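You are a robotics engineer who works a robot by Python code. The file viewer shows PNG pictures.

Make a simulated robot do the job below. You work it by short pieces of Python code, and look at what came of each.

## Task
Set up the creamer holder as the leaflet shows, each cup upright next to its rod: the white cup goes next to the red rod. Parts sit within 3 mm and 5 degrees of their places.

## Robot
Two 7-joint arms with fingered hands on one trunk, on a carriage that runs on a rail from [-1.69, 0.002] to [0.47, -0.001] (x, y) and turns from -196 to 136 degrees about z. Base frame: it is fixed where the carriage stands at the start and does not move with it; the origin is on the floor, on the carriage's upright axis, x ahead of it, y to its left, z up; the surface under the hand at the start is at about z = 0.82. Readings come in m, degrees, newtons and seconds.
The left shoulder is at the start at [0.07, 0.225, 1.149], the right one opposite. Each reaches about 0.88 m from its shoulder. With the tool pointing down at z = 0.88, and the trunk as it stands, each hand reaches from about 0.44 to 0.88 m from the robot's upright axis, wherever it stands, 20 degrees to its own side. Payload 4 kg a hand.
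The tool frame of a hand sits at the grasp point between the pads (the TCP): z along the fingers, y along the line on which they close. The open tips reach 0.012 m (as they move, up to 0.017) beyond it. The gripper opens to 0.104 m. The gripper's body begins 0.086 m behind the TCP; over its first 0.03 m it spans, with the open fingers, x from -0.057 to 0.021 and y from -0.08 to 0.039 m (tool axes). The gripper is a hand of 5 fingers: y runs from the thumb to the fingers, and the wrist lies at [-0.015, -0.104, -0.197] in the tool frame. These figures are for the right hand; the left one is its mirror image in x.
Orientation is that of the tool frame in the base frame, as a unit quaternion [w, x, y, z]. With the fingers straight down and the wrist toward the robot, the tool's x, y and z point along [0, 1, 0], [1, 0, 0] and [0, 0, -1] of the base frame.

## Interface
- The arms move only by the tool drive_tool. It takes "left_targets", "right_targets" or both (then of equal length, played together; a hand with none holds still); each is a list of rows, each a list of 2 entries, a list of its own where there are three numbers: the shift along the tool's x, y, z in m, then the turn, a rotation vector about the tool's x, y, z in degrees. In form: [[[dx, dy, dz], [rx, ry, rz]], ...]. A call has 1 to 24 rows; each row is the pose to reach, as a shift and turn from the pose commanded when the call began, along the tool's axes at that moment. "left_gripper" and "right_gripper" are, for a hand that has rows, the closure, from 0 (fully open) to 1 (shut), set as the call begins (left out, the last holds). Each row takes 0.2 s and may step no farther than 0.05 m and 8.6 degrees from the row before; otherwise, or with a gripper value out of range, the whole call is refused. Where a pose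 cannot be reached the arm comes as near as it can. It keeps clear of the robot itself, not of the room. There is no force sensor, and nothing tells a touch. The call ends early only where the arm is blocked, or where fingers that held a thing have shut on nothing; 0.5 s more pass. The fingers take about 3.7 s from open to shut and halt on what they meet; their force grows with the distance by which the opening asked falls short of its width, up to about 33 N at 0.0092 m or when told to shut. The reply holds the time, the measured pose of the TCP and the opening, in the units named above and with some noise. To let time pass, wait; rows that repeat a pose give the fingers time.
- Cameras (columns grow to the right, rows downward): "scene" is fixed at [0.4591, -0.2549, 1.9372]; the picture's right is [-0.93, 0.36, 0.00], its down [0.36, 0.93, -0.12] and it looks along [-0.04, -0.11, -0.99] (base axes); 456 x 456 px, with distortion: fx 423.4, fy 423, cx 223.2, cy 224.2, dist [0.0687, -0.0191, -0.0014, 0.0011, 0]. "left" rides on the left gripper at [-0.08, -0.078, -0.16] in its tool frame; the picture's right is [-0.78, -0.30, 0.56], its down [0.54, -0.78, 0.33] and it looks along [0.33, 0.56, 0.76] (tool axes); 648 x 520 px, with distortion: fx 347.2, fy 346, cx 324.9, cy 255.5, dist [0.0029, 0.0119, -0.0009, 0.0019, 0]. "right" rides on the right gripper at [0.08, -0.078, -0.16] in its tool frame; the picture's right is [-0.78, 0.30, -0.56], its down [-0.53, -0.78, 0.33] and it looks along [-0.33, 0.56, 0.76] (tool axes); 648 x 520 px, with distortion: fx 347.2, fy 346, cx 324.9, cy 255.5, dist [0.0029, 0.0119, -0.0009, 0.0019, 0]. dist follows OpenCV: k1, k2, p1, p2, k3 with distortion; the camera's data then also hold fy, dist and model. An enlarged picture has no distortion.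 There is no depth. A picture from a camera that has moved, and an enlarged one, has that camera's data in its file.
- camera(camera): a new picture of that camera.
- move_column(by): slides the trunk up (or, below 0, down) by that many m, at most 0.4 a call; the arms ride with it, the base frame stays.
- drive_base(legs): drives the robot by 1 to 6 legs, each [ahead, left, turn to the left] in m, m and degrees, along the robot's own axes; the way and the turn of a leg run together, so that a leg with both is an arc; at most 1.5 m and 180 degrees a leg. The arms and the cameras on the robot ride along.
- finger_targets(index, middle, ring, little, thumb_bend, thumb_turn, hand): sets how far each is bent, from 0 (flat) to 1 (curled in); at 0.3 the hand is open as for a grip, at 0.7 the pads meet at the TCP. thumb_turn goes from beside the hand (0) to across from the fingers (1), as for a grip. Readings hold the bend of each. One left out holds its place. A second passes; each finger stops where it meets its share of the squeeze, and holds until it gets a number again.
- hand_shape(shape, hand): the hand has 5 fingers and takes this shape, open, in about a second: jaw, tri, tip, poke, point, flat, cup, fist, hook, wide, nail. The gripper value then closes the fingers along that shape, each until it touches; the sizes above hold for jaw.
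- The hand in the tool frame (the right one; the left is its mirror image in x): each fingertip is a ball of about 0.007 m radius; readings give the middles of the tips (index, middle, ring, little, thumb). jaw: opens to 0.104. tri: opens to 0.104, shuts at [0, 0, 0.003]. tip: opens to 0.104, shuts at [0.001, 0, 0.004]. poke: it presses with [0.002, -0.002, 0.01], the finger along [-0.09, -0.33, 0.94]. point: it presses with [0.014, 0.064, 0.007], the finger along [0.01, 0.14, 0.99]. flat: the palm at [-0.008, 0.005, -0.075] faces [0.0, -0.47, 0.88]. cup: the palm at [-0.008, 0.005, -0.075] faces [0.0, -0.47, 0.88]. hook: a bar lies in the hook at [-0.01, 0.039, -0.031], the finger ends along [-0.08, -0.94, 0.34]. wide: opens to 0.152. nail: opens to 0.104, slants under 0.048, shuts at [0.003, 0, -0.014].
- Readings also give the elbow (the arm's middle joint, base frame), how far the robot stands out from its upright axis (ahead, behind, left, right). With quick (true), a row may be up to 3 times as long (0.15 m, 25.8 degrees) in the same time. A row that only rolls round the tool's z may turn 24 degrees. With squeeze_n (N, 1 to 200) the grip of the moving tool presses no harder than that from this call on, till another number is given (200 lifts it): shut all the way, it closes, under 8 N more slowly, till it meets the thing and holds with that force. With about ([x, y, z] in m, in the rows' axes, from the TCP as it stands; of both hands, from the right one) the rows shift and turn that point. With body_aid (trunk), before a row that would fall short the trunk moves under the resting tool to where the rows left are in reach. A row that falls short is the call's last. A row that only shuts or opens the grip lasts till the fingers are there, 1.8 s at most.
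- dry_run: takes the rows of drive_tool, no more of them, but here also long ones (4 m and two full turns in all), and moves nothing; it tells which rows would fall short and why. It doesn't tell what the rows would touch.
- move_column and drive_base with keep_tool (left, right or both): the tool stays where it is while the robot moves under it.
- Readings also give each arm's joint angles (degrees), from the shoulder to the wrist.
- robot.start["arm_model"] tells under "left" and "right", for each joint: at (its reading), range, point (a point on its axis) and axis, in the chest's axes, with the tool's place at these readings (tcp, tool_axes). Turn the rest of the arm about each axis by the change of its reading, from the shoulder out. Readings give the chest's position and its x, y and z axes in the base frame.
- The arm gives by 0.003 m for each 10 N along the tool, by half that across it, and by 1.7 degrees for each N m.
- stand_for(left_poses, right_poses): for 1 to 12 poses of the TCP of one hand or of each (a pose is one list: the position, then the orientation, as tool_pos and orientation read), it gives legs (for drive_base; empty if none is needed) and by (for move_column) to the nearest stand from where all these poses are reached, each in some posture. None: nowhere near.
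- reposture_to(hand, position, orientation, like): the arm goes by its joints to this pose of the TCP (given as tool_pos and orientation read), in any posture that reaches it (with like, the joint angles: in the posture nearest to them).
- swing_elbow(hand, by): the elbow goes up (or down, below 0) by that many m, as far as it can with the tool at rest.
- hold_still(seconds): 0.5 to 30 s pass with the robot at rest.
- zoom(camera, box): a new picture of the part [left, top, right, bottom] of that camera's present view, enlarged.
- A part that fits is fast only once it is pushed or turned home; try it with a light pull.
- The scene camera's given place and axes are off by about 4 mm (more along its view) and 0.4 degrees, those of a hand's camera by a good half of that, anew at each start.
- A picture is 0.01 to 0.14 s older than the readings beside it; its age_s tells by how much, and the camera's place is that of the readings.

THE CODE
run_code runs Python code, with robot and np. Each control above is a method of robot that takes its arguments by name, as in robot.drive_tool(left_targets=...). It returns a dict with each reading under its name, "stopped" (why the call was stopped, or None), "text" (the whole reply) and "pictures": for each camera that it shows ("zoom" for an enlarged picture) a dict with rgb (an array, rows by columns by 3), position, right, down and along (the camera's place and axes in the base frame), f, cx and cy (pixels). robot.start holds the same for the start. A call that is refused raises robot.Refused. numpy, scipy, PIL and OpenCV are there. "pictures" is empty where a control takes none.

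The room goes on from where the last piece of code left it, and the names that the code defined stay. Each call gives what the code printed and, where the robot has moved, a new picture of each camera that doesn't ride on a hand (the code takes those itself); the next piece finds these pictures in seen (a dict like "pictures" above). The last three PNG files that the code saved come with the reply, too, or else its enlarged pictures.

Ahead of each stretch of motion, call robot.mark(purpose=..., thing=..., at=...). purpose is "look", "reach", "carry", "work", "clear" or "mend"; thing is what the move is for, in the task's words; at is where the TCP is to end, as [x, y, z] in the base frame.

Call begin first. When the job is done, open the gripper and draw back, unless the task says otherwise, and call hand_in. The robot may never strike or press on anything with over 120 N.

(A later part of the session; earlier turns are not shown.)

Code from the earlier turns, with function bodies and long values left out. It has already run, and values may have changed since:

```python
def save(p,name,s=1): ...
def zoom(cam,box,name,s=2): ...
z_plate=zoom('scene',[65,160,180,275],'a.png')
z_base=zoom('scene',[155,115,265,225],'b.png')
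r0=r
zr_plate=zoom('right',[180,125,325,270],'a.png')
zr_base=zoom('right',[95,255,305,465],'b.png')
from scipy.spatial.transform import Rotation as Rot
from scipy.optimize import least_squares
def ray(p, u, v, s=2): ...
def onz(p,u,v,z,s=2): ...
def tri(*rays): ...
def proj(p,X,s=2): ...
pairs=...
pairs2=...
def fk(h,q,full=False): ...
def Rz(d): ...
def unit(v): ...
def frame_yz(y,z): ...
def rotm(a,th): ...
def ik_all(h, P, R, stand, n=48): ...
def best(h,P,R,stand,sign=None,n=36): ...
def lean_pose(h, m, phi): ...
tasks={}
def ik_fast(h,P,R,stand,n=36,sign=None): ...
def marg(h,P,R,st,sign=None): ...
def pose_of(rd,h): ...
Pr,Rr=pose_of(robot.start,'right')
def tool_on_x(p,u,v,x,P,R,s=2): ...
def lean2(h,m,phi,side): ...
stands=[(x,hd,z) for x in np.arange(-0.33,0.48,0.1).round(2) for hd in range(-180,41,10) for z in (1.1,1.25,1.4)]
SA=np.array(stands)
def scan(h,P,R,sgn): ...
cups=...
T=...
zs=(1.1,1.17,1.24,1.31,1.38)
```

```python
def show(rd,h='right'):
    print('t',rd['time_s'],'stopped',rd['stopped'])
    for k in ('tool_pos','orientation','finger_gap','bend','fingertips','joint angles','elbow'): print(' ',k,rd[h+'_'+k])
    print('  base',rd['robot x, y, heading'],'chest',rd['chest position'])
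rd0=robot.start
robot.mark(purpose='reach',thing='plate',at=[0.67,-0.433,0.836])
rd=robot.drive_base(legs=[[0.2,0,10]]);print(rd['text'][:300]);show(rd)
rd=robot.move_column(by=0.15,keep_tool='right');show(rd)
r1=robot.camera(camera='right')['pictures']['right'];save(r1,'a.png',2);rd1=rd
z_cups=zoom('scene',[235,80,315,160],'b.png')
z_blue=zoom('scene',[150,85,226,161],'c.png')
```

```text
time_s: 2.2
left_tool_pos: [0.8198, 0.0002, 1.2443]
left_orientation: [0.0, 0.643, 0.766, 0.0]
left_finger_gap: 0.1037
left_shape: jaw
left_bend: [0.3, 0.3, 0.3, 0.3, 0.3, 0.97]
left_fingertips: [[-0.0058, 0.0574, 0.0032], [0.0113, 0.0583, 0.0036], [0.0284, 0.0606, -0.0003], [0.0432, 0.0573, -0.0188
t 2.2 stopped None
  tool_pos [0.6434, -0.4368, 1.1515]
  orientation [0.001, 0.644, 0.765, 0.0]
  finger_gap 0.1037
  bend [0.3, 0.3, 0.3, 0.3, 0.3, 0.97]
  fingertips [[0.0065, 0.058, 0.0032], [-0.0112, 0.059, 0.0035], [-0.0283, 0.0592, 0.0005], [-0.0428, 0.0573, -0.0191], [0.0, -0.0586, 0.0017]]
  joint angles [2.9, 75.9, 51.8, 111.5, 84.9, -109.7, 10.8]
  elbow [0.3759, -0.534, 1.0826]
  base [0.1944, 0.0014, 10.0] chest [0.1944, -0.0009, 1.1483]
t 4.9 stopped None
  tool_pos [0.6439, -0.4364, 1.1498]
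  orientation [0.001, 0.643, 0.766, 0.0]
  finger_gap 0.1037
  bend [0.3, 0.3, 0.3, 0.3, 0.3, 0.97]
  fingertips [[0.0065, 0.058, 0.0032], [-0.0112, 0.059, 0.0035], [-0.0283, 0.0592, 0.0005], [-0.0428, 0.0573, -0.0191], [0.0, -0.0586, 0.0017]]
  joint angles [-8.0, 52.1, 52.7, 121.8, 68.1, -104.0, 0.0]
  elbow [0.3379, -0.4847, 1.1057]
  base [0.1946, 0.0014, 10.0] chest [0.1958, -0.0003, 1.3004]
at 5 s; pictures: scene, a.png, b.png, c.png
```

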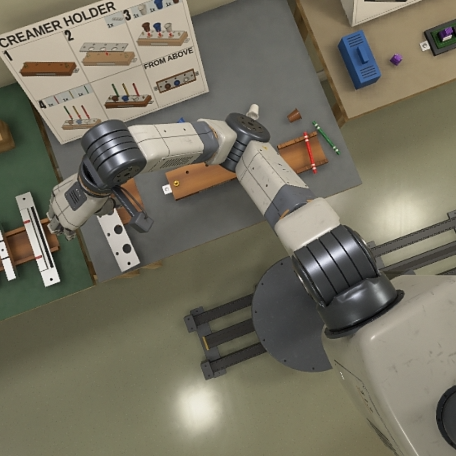

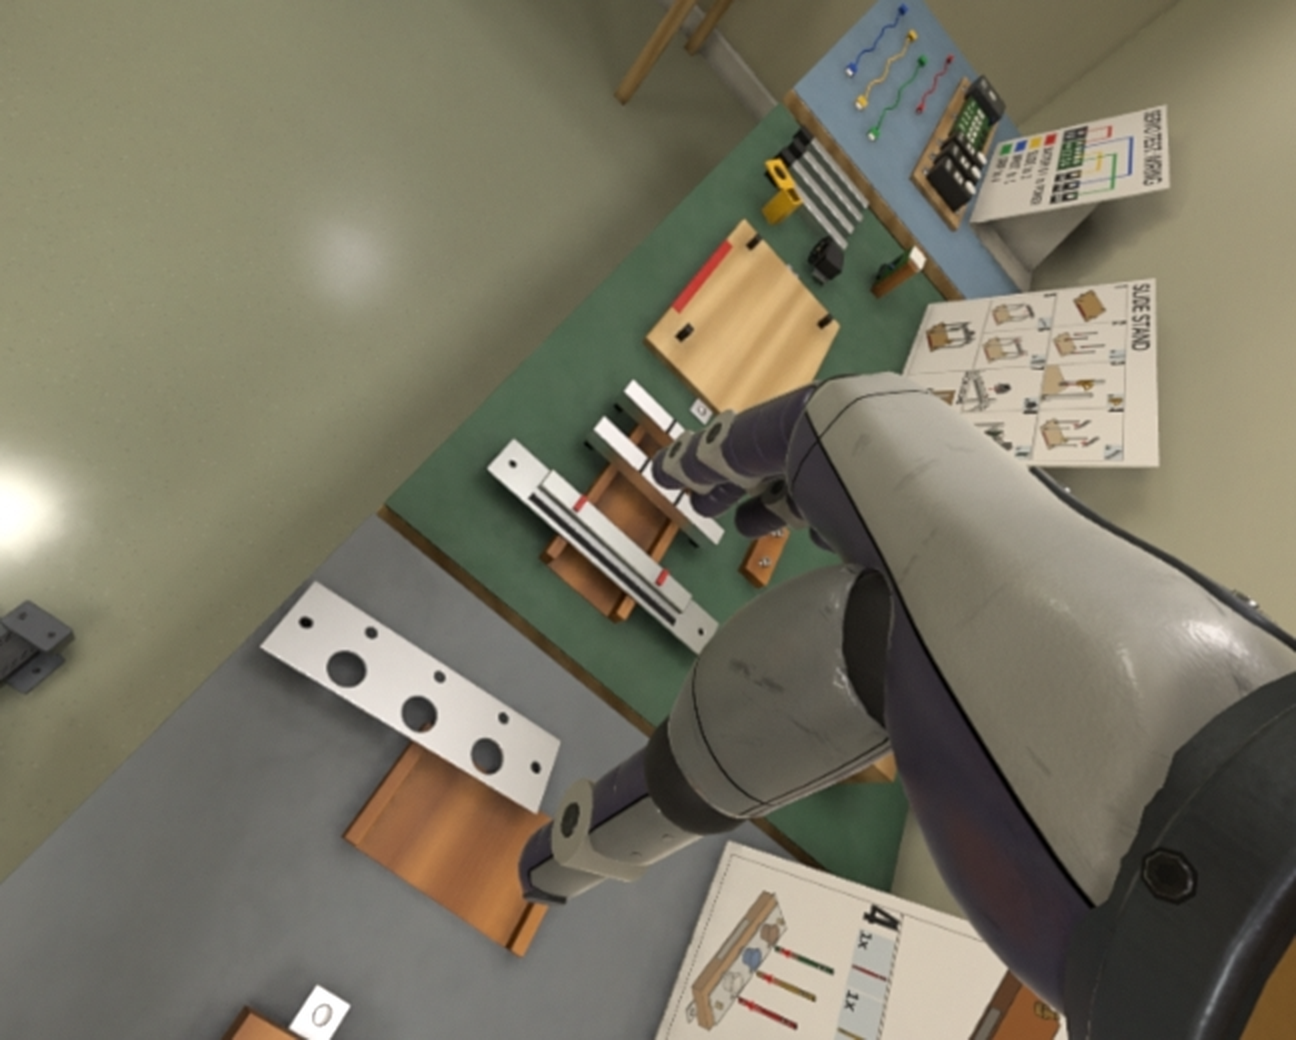

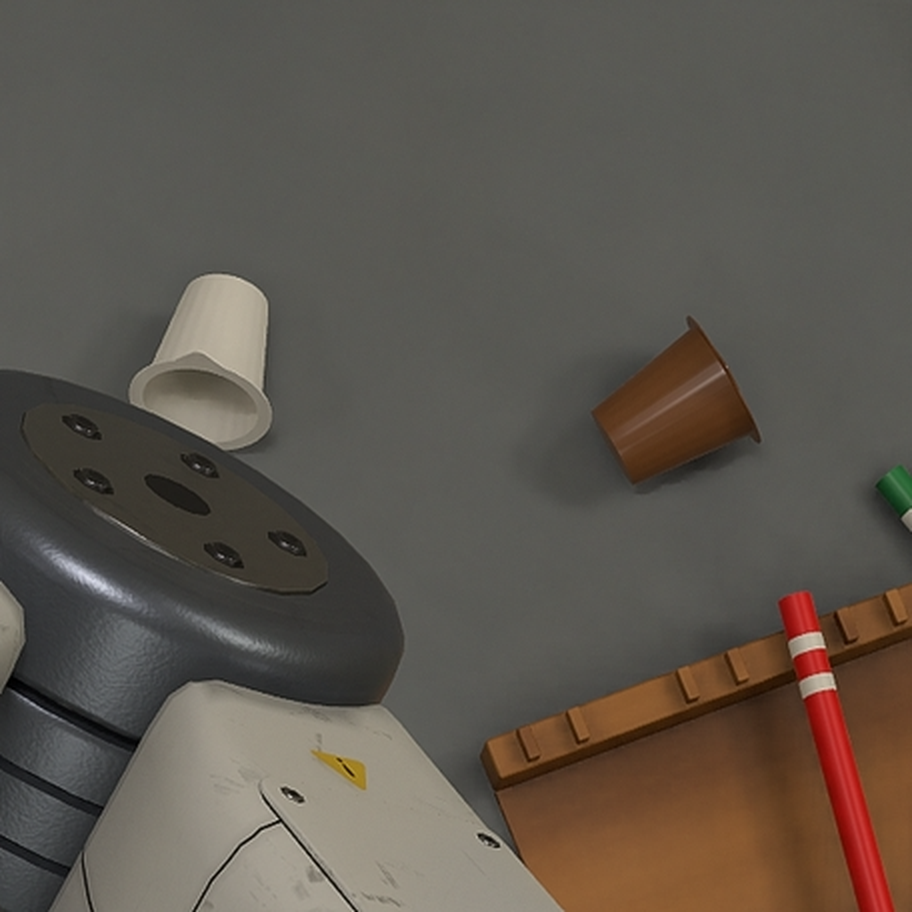

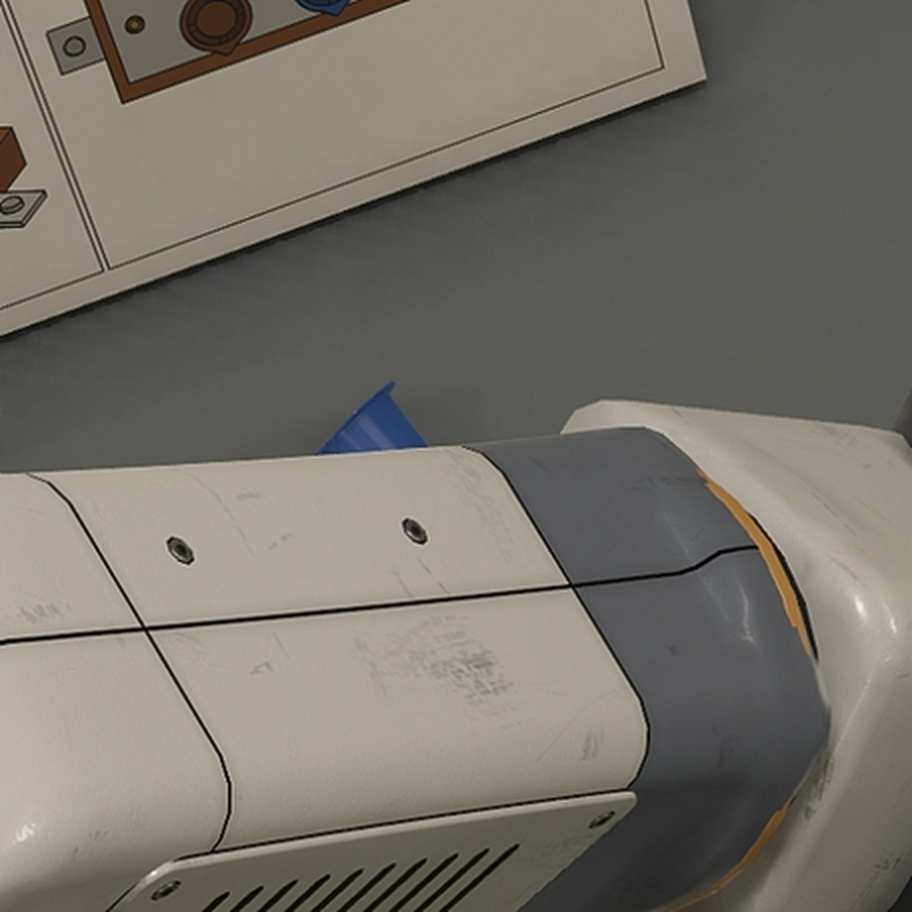

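```python
zr1_plate=zoom('right',[120,280,290,430],'a.png')
zr1_b=zoom('right',[105,390,275,520],'b.png')
```

```text
at 5 s; pictures: a.png, b.png
```

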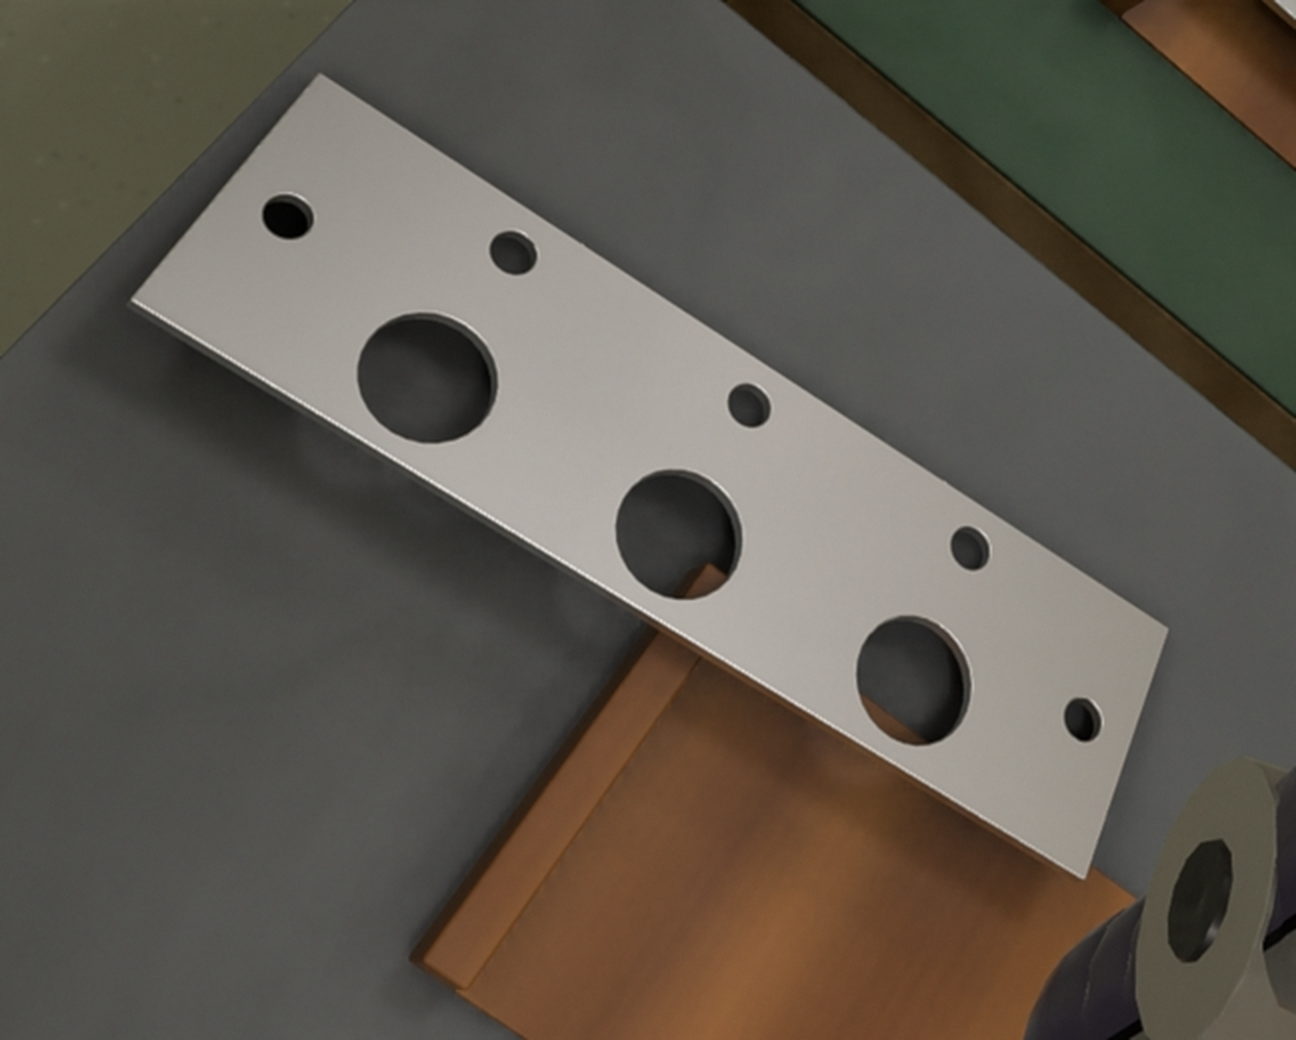

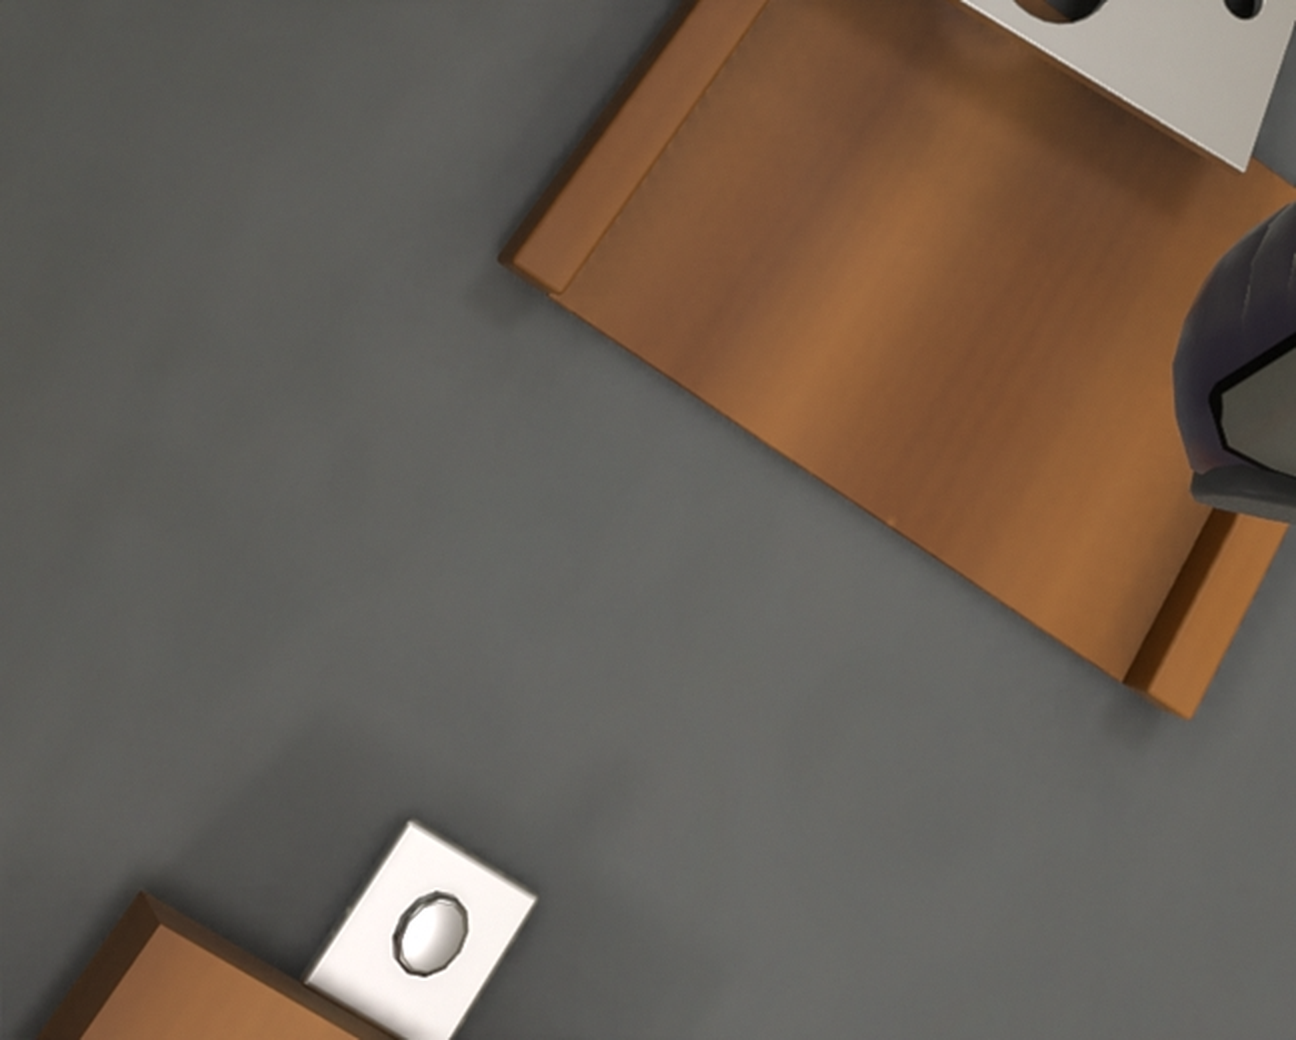

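```python
def camR(p):
    M=np.array([p['right'],p['down'],p['along']]).T;U,_,Vt=np.linalg.svd(M);return U@Vt
def rv(v): return Rot.from_rotvec(v).as_matrix()
for p,d in ((r0,rd0),(r1,rd1)):
    P,R=pose_of(d,'right');print(R.T@(p['position']-P),(R.T@camR(p)).T.ravel())
Pr,Rr=pose_of(rd0,'right');Pr1,Rr1=pose_of(rd1,'right')
MR=Rot.from_matrix([Rr.T@camR(r0),Rr1.T@camR(r1)]).mean().as_matrix();MP=(Rr.T@(r0['position']-Pr)+Rr1.T@(r1['position']-Pr1))/2
def tool_from_pic(p):
    R=camR(p)@MR.T;return np.array(p['position'])-R@MP,R
PAR={};SIG={};MU={}
def par(k,v,sig=None):
    PAR[k]=np.atleast_1d(np.array(v,float));MU[k]=PAR[k].copy();SIG[k]=None if sig is None else np.broadcast_to(np.array(sig,float),PAR[k].shape)
d2r=np.pi/180
par('scene',np.zeros(6),[.004,.004,.007,.4*d2r,.4*d2r,.4*d2r]);par('mount',np.zeros(6),[.002,.002,.003,.25*d2r,.25*d2r,.25*d2r])
def station(n):
    if 'st_'+n not in PAR: par('st_'+n,np.zeros(6),[.0007]*3+[.06*d2r]*3)
def cam(p,st,Q=None):
    Q=Q or PAR;R=p.get('_R')
    if R is None: R=p['_R']=camR(p)
    o=np.array(p['position'])
    e=Q['scene'] if st=='scene' else Q['mount']
    o2=o+R@e[:3];R2=R@rv(e[3:])
    if st!='scene' and 'st_'+st in Q:
        s=Q['st_'+st];T=o-R@MR.T@MP;D=rv(s[3:]);o2=T+s[:3]+D@(o2-T);R2=D@R2
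    q={k:v for k,v in p.items() if k!='_R'};q.update(position=o2,right=R2[:,0],down=R2[:,1],along=R2[:,2]);return q
def tool_at(p,st):
    P,R=tool_from_pic(p);s=PAR.get('st_'+st,np.zeros(6));return P+s[:3],rv(s[3:])@R
# plate frame: u along (+ toward big3), v toward big holes, w up, top face at 0
par('pdim',[.1035,.029,.092,.055,.011,-.019]);par('base',[.397,-.516,.842,-.015]);par('bdim',[.109,.038,.010,.028,.131,.012,-.019])
def plate_pts(Q):
    L,W,a,p,vb,vs=Q['pdim']
    return dict(c1=(-L,-W,0),c2=(-L,W,0),c3=(L,W,0),c4=(L,-W,0),hA=(-a,0,0),hB=(a,0,0),big1=(-p,vb,0),big2=(0,vb,0),big3=(p,vb,0),s1=(-p,vs,0),s2=(0,vs,0),s3=(p,vs,0))
def base_pts(Q):
    _,_,a,p,vb,vs=Q['pdim'];L,W,hc,hp,tl,tw,tz=Q['bdim']
    return dict(b1=(L,-W,0),b2=(-L,-W,0),b3=(-L,W,0),b4=(L,W,0),h1=(p,vs,0),h2=(0,vs,0),h3=(-p,vs,0),pin1=(a,0,hp),pin2=(-a,0,hp),col1=(a,0,hc),col2=(-a,0,hc),tab1=(tl,-tw,tz),tab2=(tl,tw,tz),tab3=(-tl,-tw,tz),tab4=(-tl,tw,tz))
def world(obj,names,Q=None):
    Q=Q or PAR
    if obj=='free': return np.array([Q['pt_'+n] for n in names])
    if obj=='base':
        d=base_pts(Q);return np.array([d[n] for n in names])@rv([0,0,Q['base'][3]]).T+Q['base'][:3]
    d=plate_pts(Q);return np.array([d[n] for n in names])@rv(Q[obj][3:]).T+Q[obj][:3]
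OBS=[]
def obs(p,st,obj,d,sig=1.2,s=2):
    if st!='scene': station(st)
    OBS.append((p,st,obj,list(d),np.array(list(d.values()),float),sig,s))
EXTRA=[]
def solve(keys=None,verbose=True):
    keys=list(keys or PAR);idx=np.cumsum([0]+[len(PAR[k]) for k in keys])
    def un(x):
        Q=dict(PAR);Q.update({k:x[idx[i]:idx[i+1]] for i,k in enumerate(keys)});return Q
    def res(x):
        Q=un(x);r=[((proj(cam(p,st,Q),world(obj,n,Q),s)-uv)/sig).ravel() for p,st,obj,n,uv,sig,s in OBS]
        r+=[(Q[k]-MU[k])/SIG[k] for k in keys if SIG[k] is not None]+[np.atleast_1d(f(Q)) for f in EXTRA]
        return np.concatenate(r)
    o=least_squares(res,np.concatenate([PAR[k] for k in keys]),x_scale=1e-3,loss='soft_l1',f_scale=2);PAR.update(un(o.x))
    sd=np.sqrt(np.diag(np.linalg.pinv(o.jac.T@o.jac)))
    if verbose:
        print('rms',[round(float(np.sqrt(np.mean((proj(cam(p,st),world(obj,n),s)-uv)**2))),1) for p,st,obj,n,uv,sig,s in OBS])
        for i,k in enumerate(keys): print(k,PAR[k],'+-',sd[idx[i]:idx[i+1]])
Rp=frame_yz([-.95,-.08,.29],[.29,.025,.956]);par('plate0',np.r_[.683,-.459,.833,Rot.from_matrix(Rp).as_rotvec()])
obs(z_plate,'scene','plate0',{k[3:]:v[0] for k,v in pairs.items() if k[:3]=='pl_'})
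obs(zr_plate,'0','plate0',{k[3:]:v[1] for k,v in pairs.items() if k[:3]=='pl_'})
obs(z_base,'scene','base',{k:v[0] for k,v in pairs2.items()});obs(zr_base,'0','base',{k:v[1] for k,v in pairs2.items()})
obs(zr1_plate,'1','plate0',dict(c1=(1168,629),c2=(1085,879),c3=(131,299),c4=(320,73),hA=(1083,719),hB=(288,215),big1=(914,680),big2=(679,534),big3=(428,377),s1=(970,548),s2=(749,405),s3=(514,252)))
obs(zr1_b,'1','base',dict(b4=(160,922),tab1=(537,899),tab2=(411,821)))
par('pt_tray2',[.59,-.607,.834]);obs(z_plate,'scene','free',dict(tray2=(504,58)));obs(zr_plate,'0','free',dict(tray2=(1011,1000)));obs(zr1_b,'1','free',dict(tray2=(1191,719)))
solve()
Rp=rv(PAR['plate0'][3:]);print(Rp);print(world('plate0',['c1','c4','c2','c3','big2','big3']))
```

```text
[ 0.0783 -0.0802 -0.1591] [-0.7767  0.2953 -0.5563 -0.5338 -0.7774  0.3326 -0.3343  0.5553  0.7615]
[ 0.0804 -0.0783 -0.1591] [-0.7762  0.2975 -0.5558 -0.5356 -0.7763  0.3324 -0.3326  0.5557  0.7619]
rms [0.4, 1.1, 0.5, 0.6, 0.5, 0.4, 1.1, 0.2, 0.7]
scene [ 0.001   0.0015  0.0009 -0.0013 -0.0017 -0.0059] +- [0.0029 0.0032 0.0033 0.0032 0.0027 0.0029]
mount [ 0.0004  0.0005 -0.0002  0.0008  0.0012 -0.0007] +- [0.0019 0.0019 0.0027 0.0026 0.0031 0.0028]
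pdim [ 0.1044  0.0289  0.0926  0.0554  0.0122 -0.0192] +- [0.0005 0.0002 0.0004 0.0002 0.0002 0.0002]
base [ 0.3991 -0.5176  0.8381  0.0004] +- [0.0025 0.0028 0.0035 0.0029]
bdim [ 0.1105  0.0382  0.0087  0.0228  0.1322  0.0115 -0.0189] +- [0.0005 0.0002 0.0007 0.0007 0.0006 0.0001 0.0005]
plate0 [ 0.6871 -0.4577  0.8281  0.2238  0.2384  1.6416] +- [0.0028 0.0029 0.0036 0.0061 0.0069 0.0033]
st_0 [-0.0001  0.0002 -0.0002  0.0001  0.0003  0.0008] +- [0.0007 0.0006 0.0006 0.001  0.001  0.0009]
st_1 [ 0.0001 -0.0003  0.0002 -0.0001 -0.0004 -0.0008] +- [0.0007 0.0006 0.0006 0.001  0.001  0.0009]
pt_tray2 [ 0.5956 -0.6072  0.8284] +- [0.0028 0.0031 0.0036]
[[-0.0832 -0.9545  0.2863]
 [ 0.9965 -0.0805  0.0211]
 [ 0.0029  0.287   0.9579]]
[[ 0.7234 -0.5594  0.8195]
 [ 0.706  -0.3513  0.8201]
 [ 0.6683 -0.5641  0.8361]
 [ 0.6509 -0.356   0.8367]
 [ 0.6755 -0.4587  0.8316]
 [ 0.6709 -0.4035  0.8318]]
at 5 s; pictures: none, as the robot has not moved
```

```python
from scipy.spatial.transform import Slerp
from scipy.ndimage import gaussian_filter1d
MP=np.array([.080,-.0783,-.1596])
for k in ('st_0','st_1'): SIG[k]=np.array([.0009]*3+[.07*d2r]*3)
def station(n):
    if 'st_'+n not in PAR: par('st_'+n,np.zeros(6),[.0009]*3+[.07*d2r]*3)
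CMD=[np.array([.6434,-.4364,1.150]),Rz(10.0)@frame_yz([1,0,0],[0,0,-1])]
def path(wps,step=0.04,astep=7.5,smooth=0.0,start=None,n=None):
    W=[tuple(start or CMD)]+[(np.array(p,float),R) for p,R in wps]
    c=[0]
    for (p0,R0),(p1,R1) in zip(W,W[1:]):
        c.append(c[-1]+max(np.linalg.norm(p1-p0)/step,np.degrees(Rot.from_matrix(R0.T@R1).magnitude())/astep,1e-3))
    c=np.array(c);N=600;s=np.linspace(0,c[-1],N)
    P=np.stack([np.interp(s,c,[w[0][i] for w in W]) for i in range(3)],1)
    Qt=Slerp(c,Rot.from_matrix([w[1] for w in W]))(np.clip(s,0,c[-1])).as_quat()
    for i in range(1,N):
        if Qt[i]@Qt[i-1]<0: Qt[i]*=-1
    A=np.c_[P,Qt]
    if smooth:
        B=np.vstack([2*A[0]-A[:0:-1],A,2*A[-1]-A[-2::-1]]);A=gaussian_filter1d(B,smooth*N/c[-1],axis=0)[N-1:2*N-1]
    n=n or (int(np.ceil(c[-1]+1)) if c[-1]>1 else 1)
    w=np.ones(n)
    if n>2: w[0]=w[-1]=.5
    t=np.cumsum(w)/w.sum()*c[-1]
    A=np.stack([np.interp(t,s,A[:,i]) for i in range(7)],1)
    return [(a[:3],Rot.from_quat(a[3:]).as_matrix()) for a in A]
def rows_of(poses):
    P,R=CMD;return [[(R.T@(p-P)).tolist(),np.degrees(Rot.from_matrix(R.T@r).as_rotvec()).tolist()] for p,r in poses]
def dry(poses):
    if len(poses)>24: poses=[poses[i] for i in np.linspace(0,len(poses)-1,24).round().astype(int)]
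    d=robot.dry_run(right_targets=rows_of(poses));print(d['text']);return d
LOG=[]
def run(poses,grip=None,quiet=False,**kw):
    global rd
    for i in range(0,len(poses),24):
        ch=poses[i:i+24]
        if grip is not None and i==0: kw2=dict(kw,right_gripper=grip)
        else: kw2=kw
        rd=robot.drive_tool(right_targets=rows_of(ch),**kw2)
        P,R=pose_of(rd,'right');CMD[:]=[ch[-1][0].copy(),ch[-1][1].copy()]
        e=P-CMD[0];a=np.degrees(Rot.from_matrix(R@CMD[1].T).as_rotvec());LOG.append((rd['time_s'],e,a))
        print('t',rd['time_s'],'rows',len(ch),'stopped',rd['stopped'],'pos',P,'err mm',(e*1000).round(1),'deg',a.round(2),'gap',rd['right_finger_gap'])
        if rd['stopped'] or np.linalg.norm(e)>0.008:
            print(rd['text']);return False
    if not quiet: print('  q',rd['right_joint angles'],'elbow',rd['right_elbow'],'chest',rd['chest position'],'\n  tips',rd['right_fingertips'])
    return True
def G(gap): return float(np.clip(1-gap/0.104,0,1))
Rg=frame_yz(Rp[:,0],-Rp[:,2]);Pg=world('plate0',['big2','big3']).mean(0)
ps=path([(Pg+Rp[:,2]*0.045,Rg)]);print(len(ps));d=dry(ps);print(d.keys())
```

```text
13
every row is in reach
right fingertips at the last pose, as now bent (base frame): [[0.675, -0.373, 0.874], [0.691, -0.37, 0.869], [0.708, -0.369, 0.868], [0.728, -0.369, 0.881], [0.691, -0.489, 0.873]]
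dict_keys(['stopped', 'text', 'every row is in reach', 'right fingertips at the last pose, as now bent (base frame)', 'pictures'])
at 5 s; pictures: scene
```

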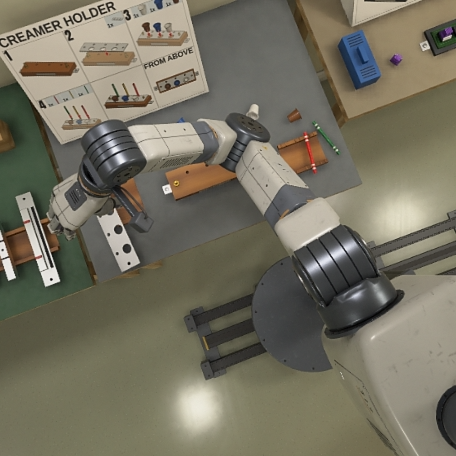

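```python
robot.mark(purpose='reach',thing='plate',at=Pg.round(4).tolist())
rd=robot.hand_shape(shape='tip',hand='right');show(rd)
run(ps,grip=G(0.040))
def pic(name=None,s=2,c='right'):
    p=robot.camera(camera=c)['pictures'][c]
    if name: save(p,name,s)
    return p
r2=pic('a.png');rd2=rd
def zoom_at(c,X,half,name,s=2):
    p=pic(c=c);u,v=proj(cam(p,'scene' if c=='scene' else 'x'),X,1);H,W=p['rgb'].shape[:2]
    hw=half*W/H;u=np.clip(u,hw,W-hw);v=np.clip(v,half,H-half)
    q=robot.zoom(camera=c,box=[int(u-hw),int(v-half),int(u+hw),int(v+half)])['pictures']['zoom']
    if name: save(q,name,s)
    return q
z2=zoom_at('right',Pg+Rp[:,2]*0.01,95,'b.png')
zs2=zoom_at('scene',Pg+[0,0,.02],45,'c.png')
```

```text
t 5.8 stopped None
  tool_pos [0.6439, -0.4364, 1.15]
  orientation [0.001, 0.644, 0.765, 0.0]
  finger_gap 0.1031
  bend [0.31, 0.9, 0.92, 0.92, 0.3, 0.97]
  fingertips [[0.0006, 0.0579, 0.0028], [-0.0092, -0.0026, -0.0435], [-0.0247, -0.0071, -0.0499], [-0.0363, -0.0103, -0.0555], [0.0, -0.0586, 0.0017]]
  joint angles [-7.9, 52.1, 52.7, 121.8, 68.2, -104.1, 0.0]
  elbow [0.3374, -0.4854, 1.1037]
  base [0.1946, 0.0014, 10.0] chest [0.1959, -0.0003, 1.3001]
t 9.0 rows 13 stopped None pos [ 0.6866 -0.4301  0.8748] err mm [0.5 0.  0. ] deg [ 0.07 -0.23 -0.06] gap 0.0382
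  q [25.8, 51.0, -12.1, 52.5, 83.9, -107.0, -98.1] elbow [0.4592, -0.4475, 1.1104] chest [0.1954, -0.0004, 1.2992] 
  tips [[0.001, 0.0275, 0.004], [-0.0089, -0.0024, -0.047], [-0.0252, -0.0066, -0.0546], [-0.0374, -0.0085, -0.0626], [0.0001, -0.0279, 0.0031]]
at 9 s; pictures: scene, a.png, b.png, c.png
```

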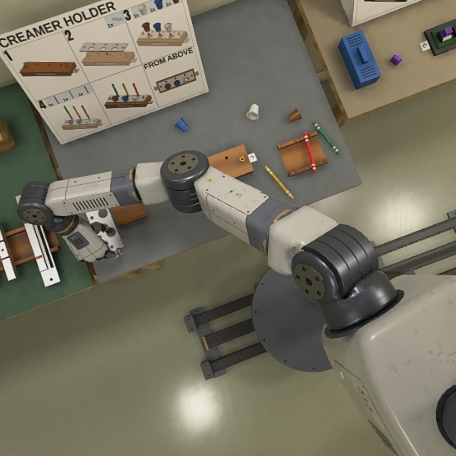

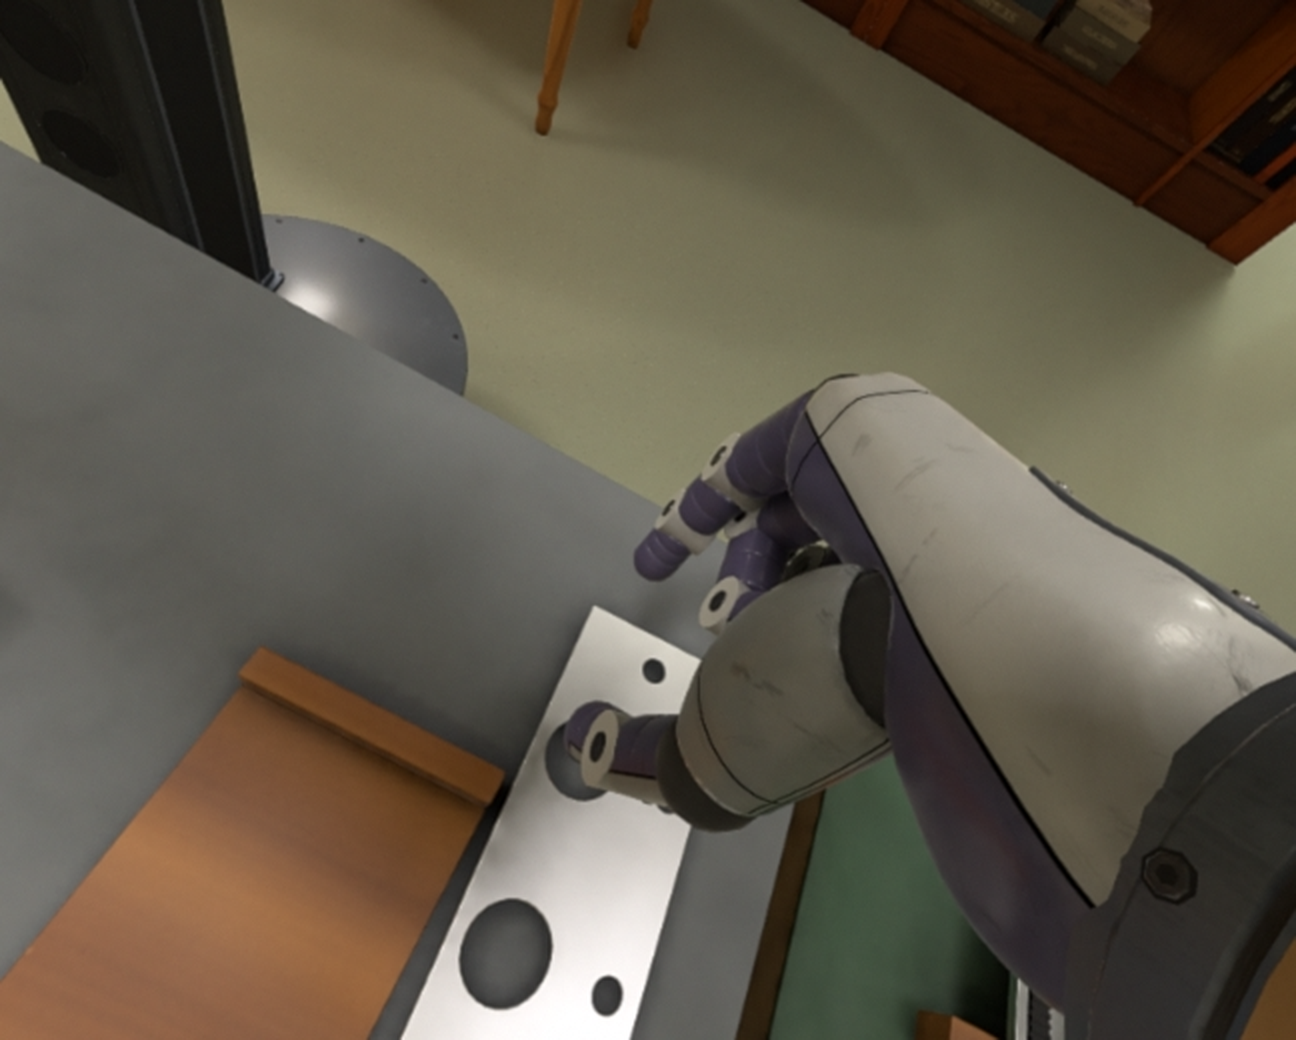

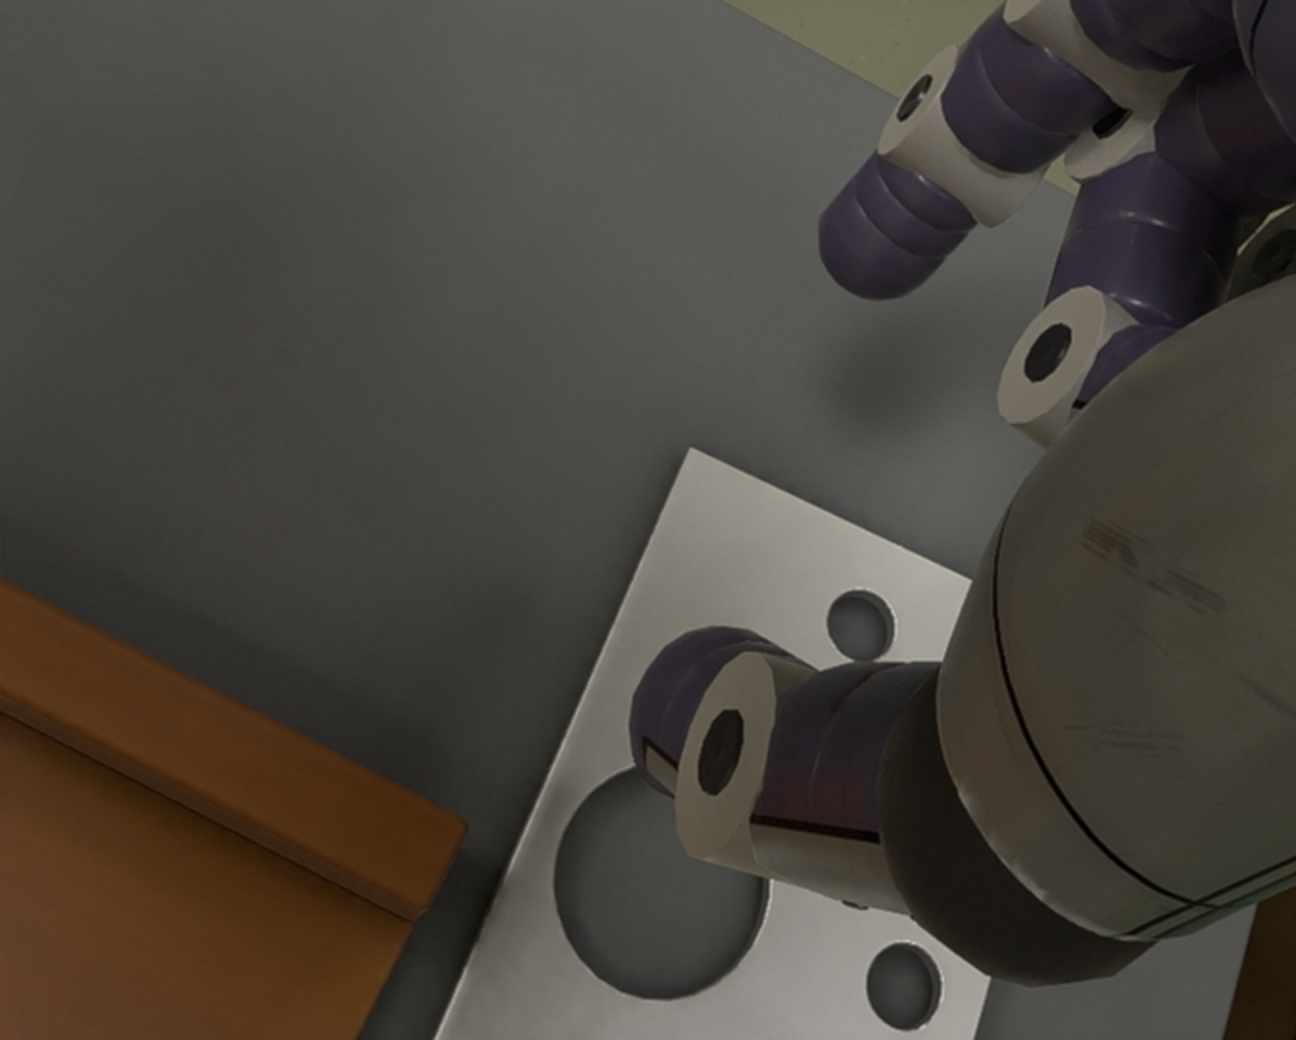

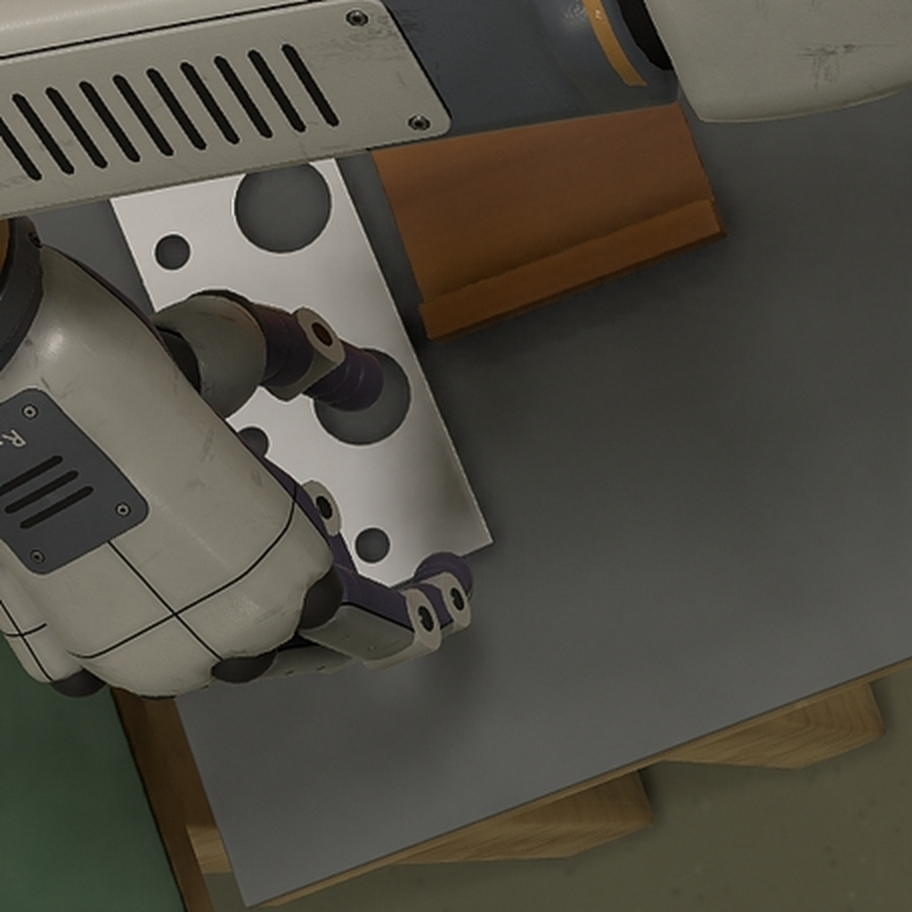

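```python
z2b=zoom('right',[150,340,375,520],'a.png')
z_cups=zoom('scene',[235,80,315,160],'b.png')
z_blue=zoom('scene',[150,85,226,161],'c.png')
```

```text
at 9 s; pictures: a.png, b.png, c.png
```

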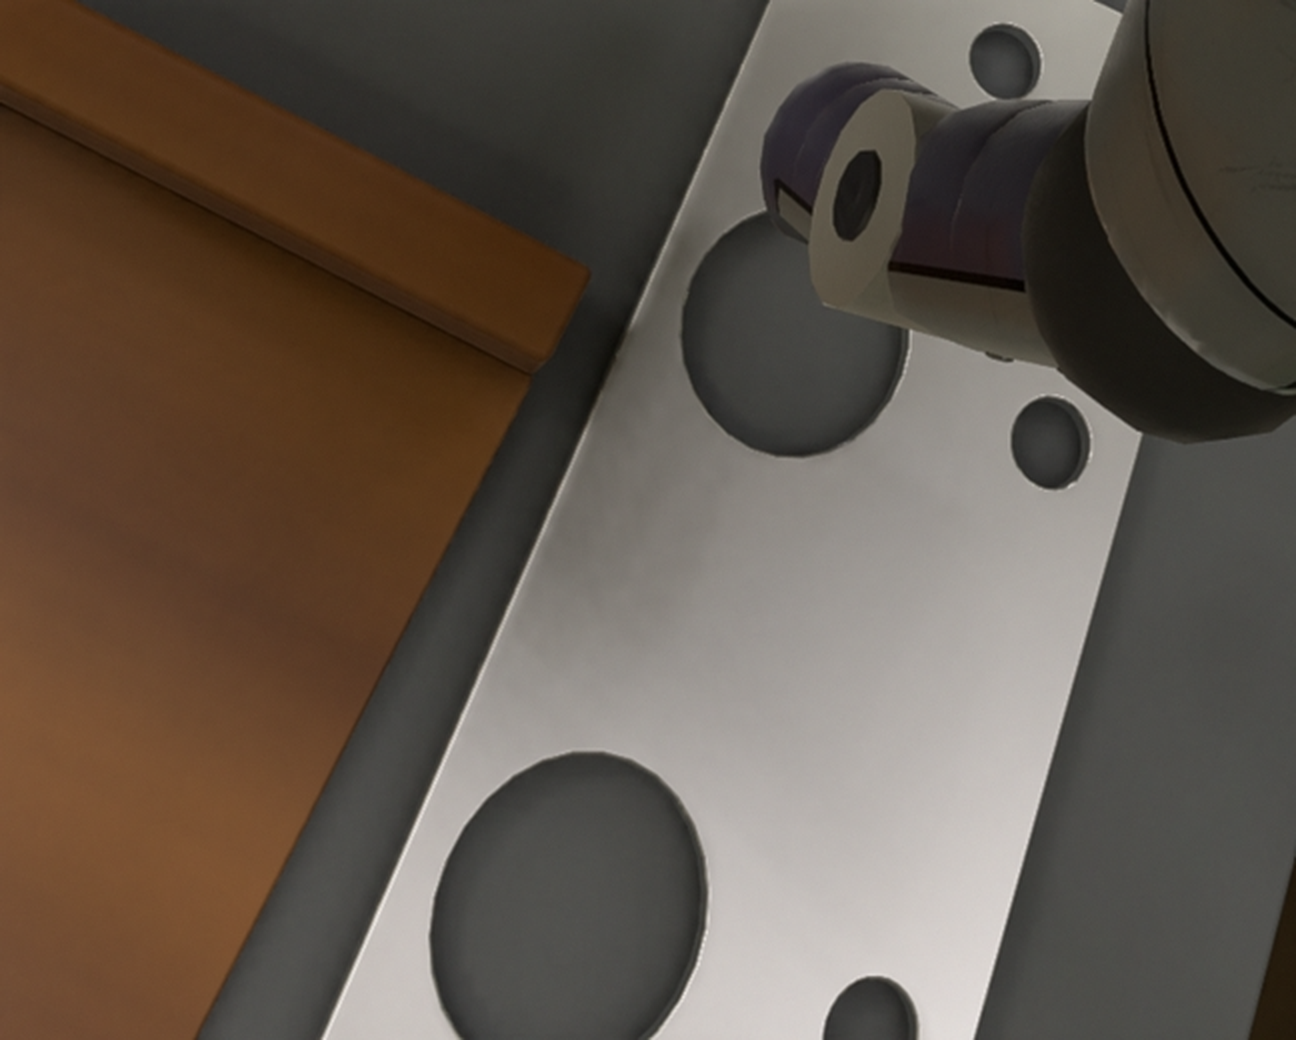

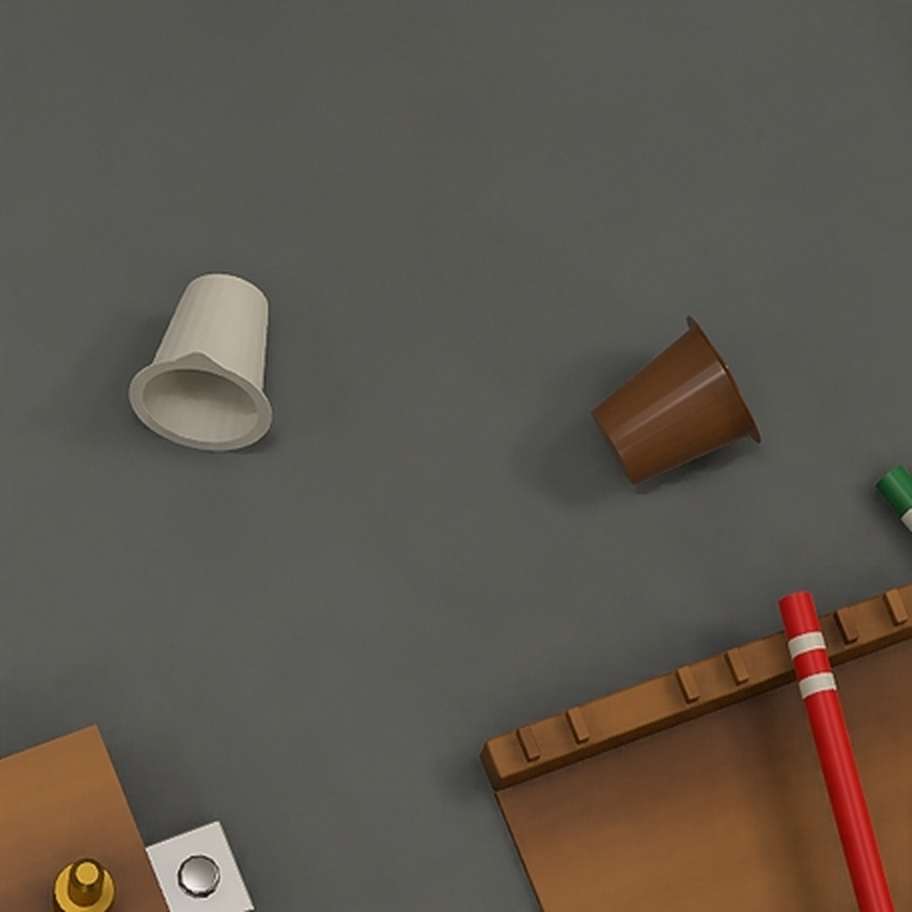

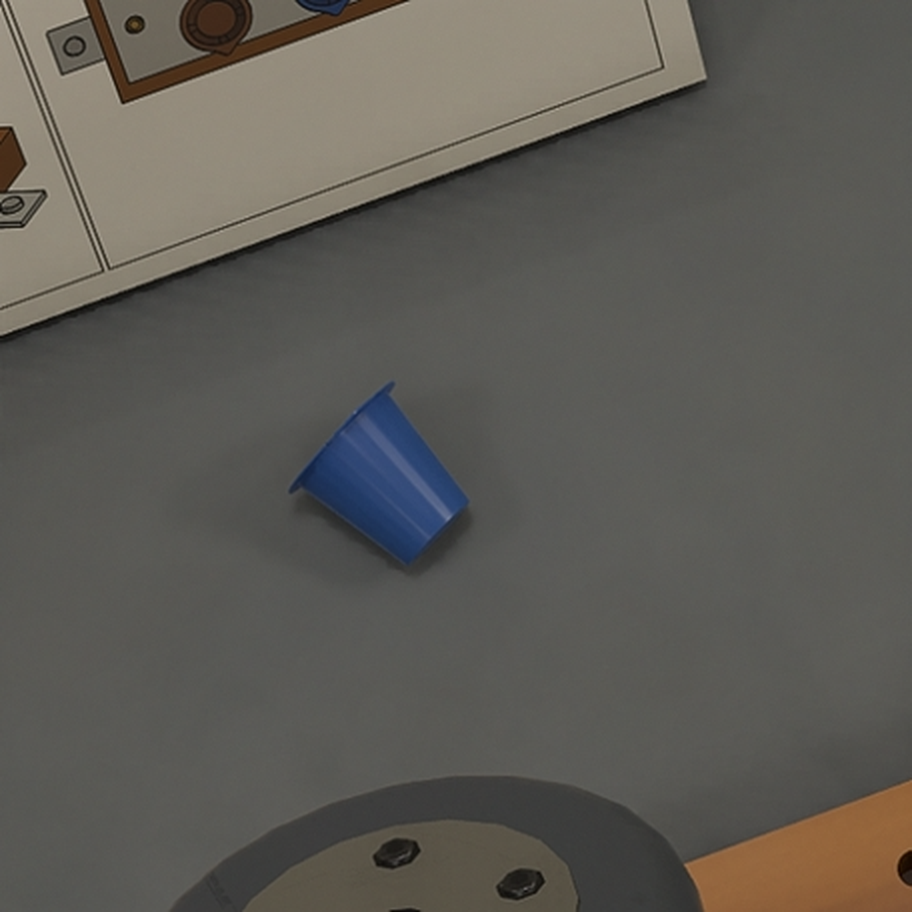

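```python
par('plate1',np.r_[.71,-.51,.820,0,0,1.65])
obs(zs2,'scene','plate1',dict(big2=(282,206),s2=(172,251),big3=(362,397),hB=(372,545),c3=(492,542)))
obs(z2,'2','plate1',dict(c3=(691,448),hB=(862,624),s3=(904,986)))
obs(z2b,'2','plate1',dict(hB=(1006,61),s3=(1051,443)))
obs(r2,'2','plate1',dict(big2=(506,951),s2=(607,996)))
# near ridge, top corners
par('pt_rA',[.595,-.467,.829]);par('pt_rB',[.595,-.477,.829])
obs(zr_plate,'0','free',dict(rA=(509,669),rB=(545,693)));obs(zr1_b,'1','free',dict(rA=(512,263),rB=(562,294)));obs(zr1_plate,'1','free',dict(rA=(422,962),rB=(466,989)))
solve()
print(proj(cam(r2,'2'),world('free',['rA','rB'])),proj(cam(zs2,'scene'),world('free',['rA','rB'])))
Rp=rv(PAR['plate1'][3:]);print(Rp);print(world('plate1',['c1','c4','c2','c3','big1','big2','big3']))
z2c=zoom('right',[100,300,200,380],'a.png')
```

```text
rms [0.6, 1.2, 0.5, 0.7, 0.6, 0.4, 1.1, 0.2, 0.6, 1.2, 2.5, 2.9, 26.5, 0.0, 0.4, 0.4]
scene [ 0.0016  0.0005  0.0001 -0.0025 -0.0004 -0.0054] +- [0.0027 0.0031 0.0037 0.0029 0.0024 0.003 ]
mount [-0.0004  0.0007 -0.0018 -0.0002  0.001  -0.    ] +- [0.0015 0.0015 0.002  0.0024 0.0027 0.0029]
pdim [ 0.1044  0.0292  0.0927  0.0552  0.0122 -0.0194] +- [0.0005 0.0002 0.0004 0.0003 0.0002 0.0002]
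base [ 0.3972 -0.5166  0.8386 -0.    ] +- [0.0012 0.0014 0.0034 0.0031]
bdim [ 0.1105  0.0382  0.0089  0.023   0.1322  0.0115 -0.0188] +- [0.0005 0.0002 0.0007 0.0007 0.0006 0.0001 0.0005]
plate0 [ 0.6854 -0.4569  0.8284  0.2316  0.2483  1.6389] +- [0.0012 0.0012 0.0035 0.0057 0.0063 0.0033]
st_0 [-0.0001  0.0003 -0.0003 -0.0001  0.0004  0.0011] +- [0.0009 0.0008 0.0007 0.0011 0.0012 0.001 ]
st_1 [ 0.0001 -0.0002  0.      0.0001 -0.0006 -0.0008] +- [0.0008 0.0008 0.0007 0.0011 0.0012 0.001 ]
pt_tray2 [ 0.5937 -0.6063  0.8289] +- [0.0012 0.0016 0.0035]
plate1 [ 0.7127 -0.515   0.817   0.0323  0.0136  1.627 ] +- [0.0012 0.0013 0.0033 0.0163 0.0221 0.0054]
st_2 [ 0.0001 -0.0001  0.0002 -0.0001 -0.0001 -0.0002] +- [0.0009 0.0009 0.0009 0.0012 0.0012 0.0012]
pt_rA [ 0.5933 -0.4665  0.8293] +- [0.001  0.0012 0.0035]
pt_rB [ 0.5937 -0.4759  0.8286] +- [0.001  0.0012 0.0035]
[[267.2024 644.8314]
 [246.4813 673.7826]] [[720.6487 229.5981]
 [707.7043 197.1541]]
[[-0.0561 -0.998   0.0293]
 [ 0.9983 -0.0565 -0.011 ]
 [ 0.0126  0.0286  0.9995]]
[[ 0.7477 -0.6176  0.8149]
 [ 0.736  -0.4091  0.8175]
 [ 0.6895 -0.6209  0.8165]
 [ 0.6777 -0.4124  0.8192]
 [ 0.7036 -0.5708  0.8167]
 [ 0.7005 -0.5157  0.8174]
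 [ 0.6974 -0.4606  0.8181]]
at 9 s; pictures: a.png
```

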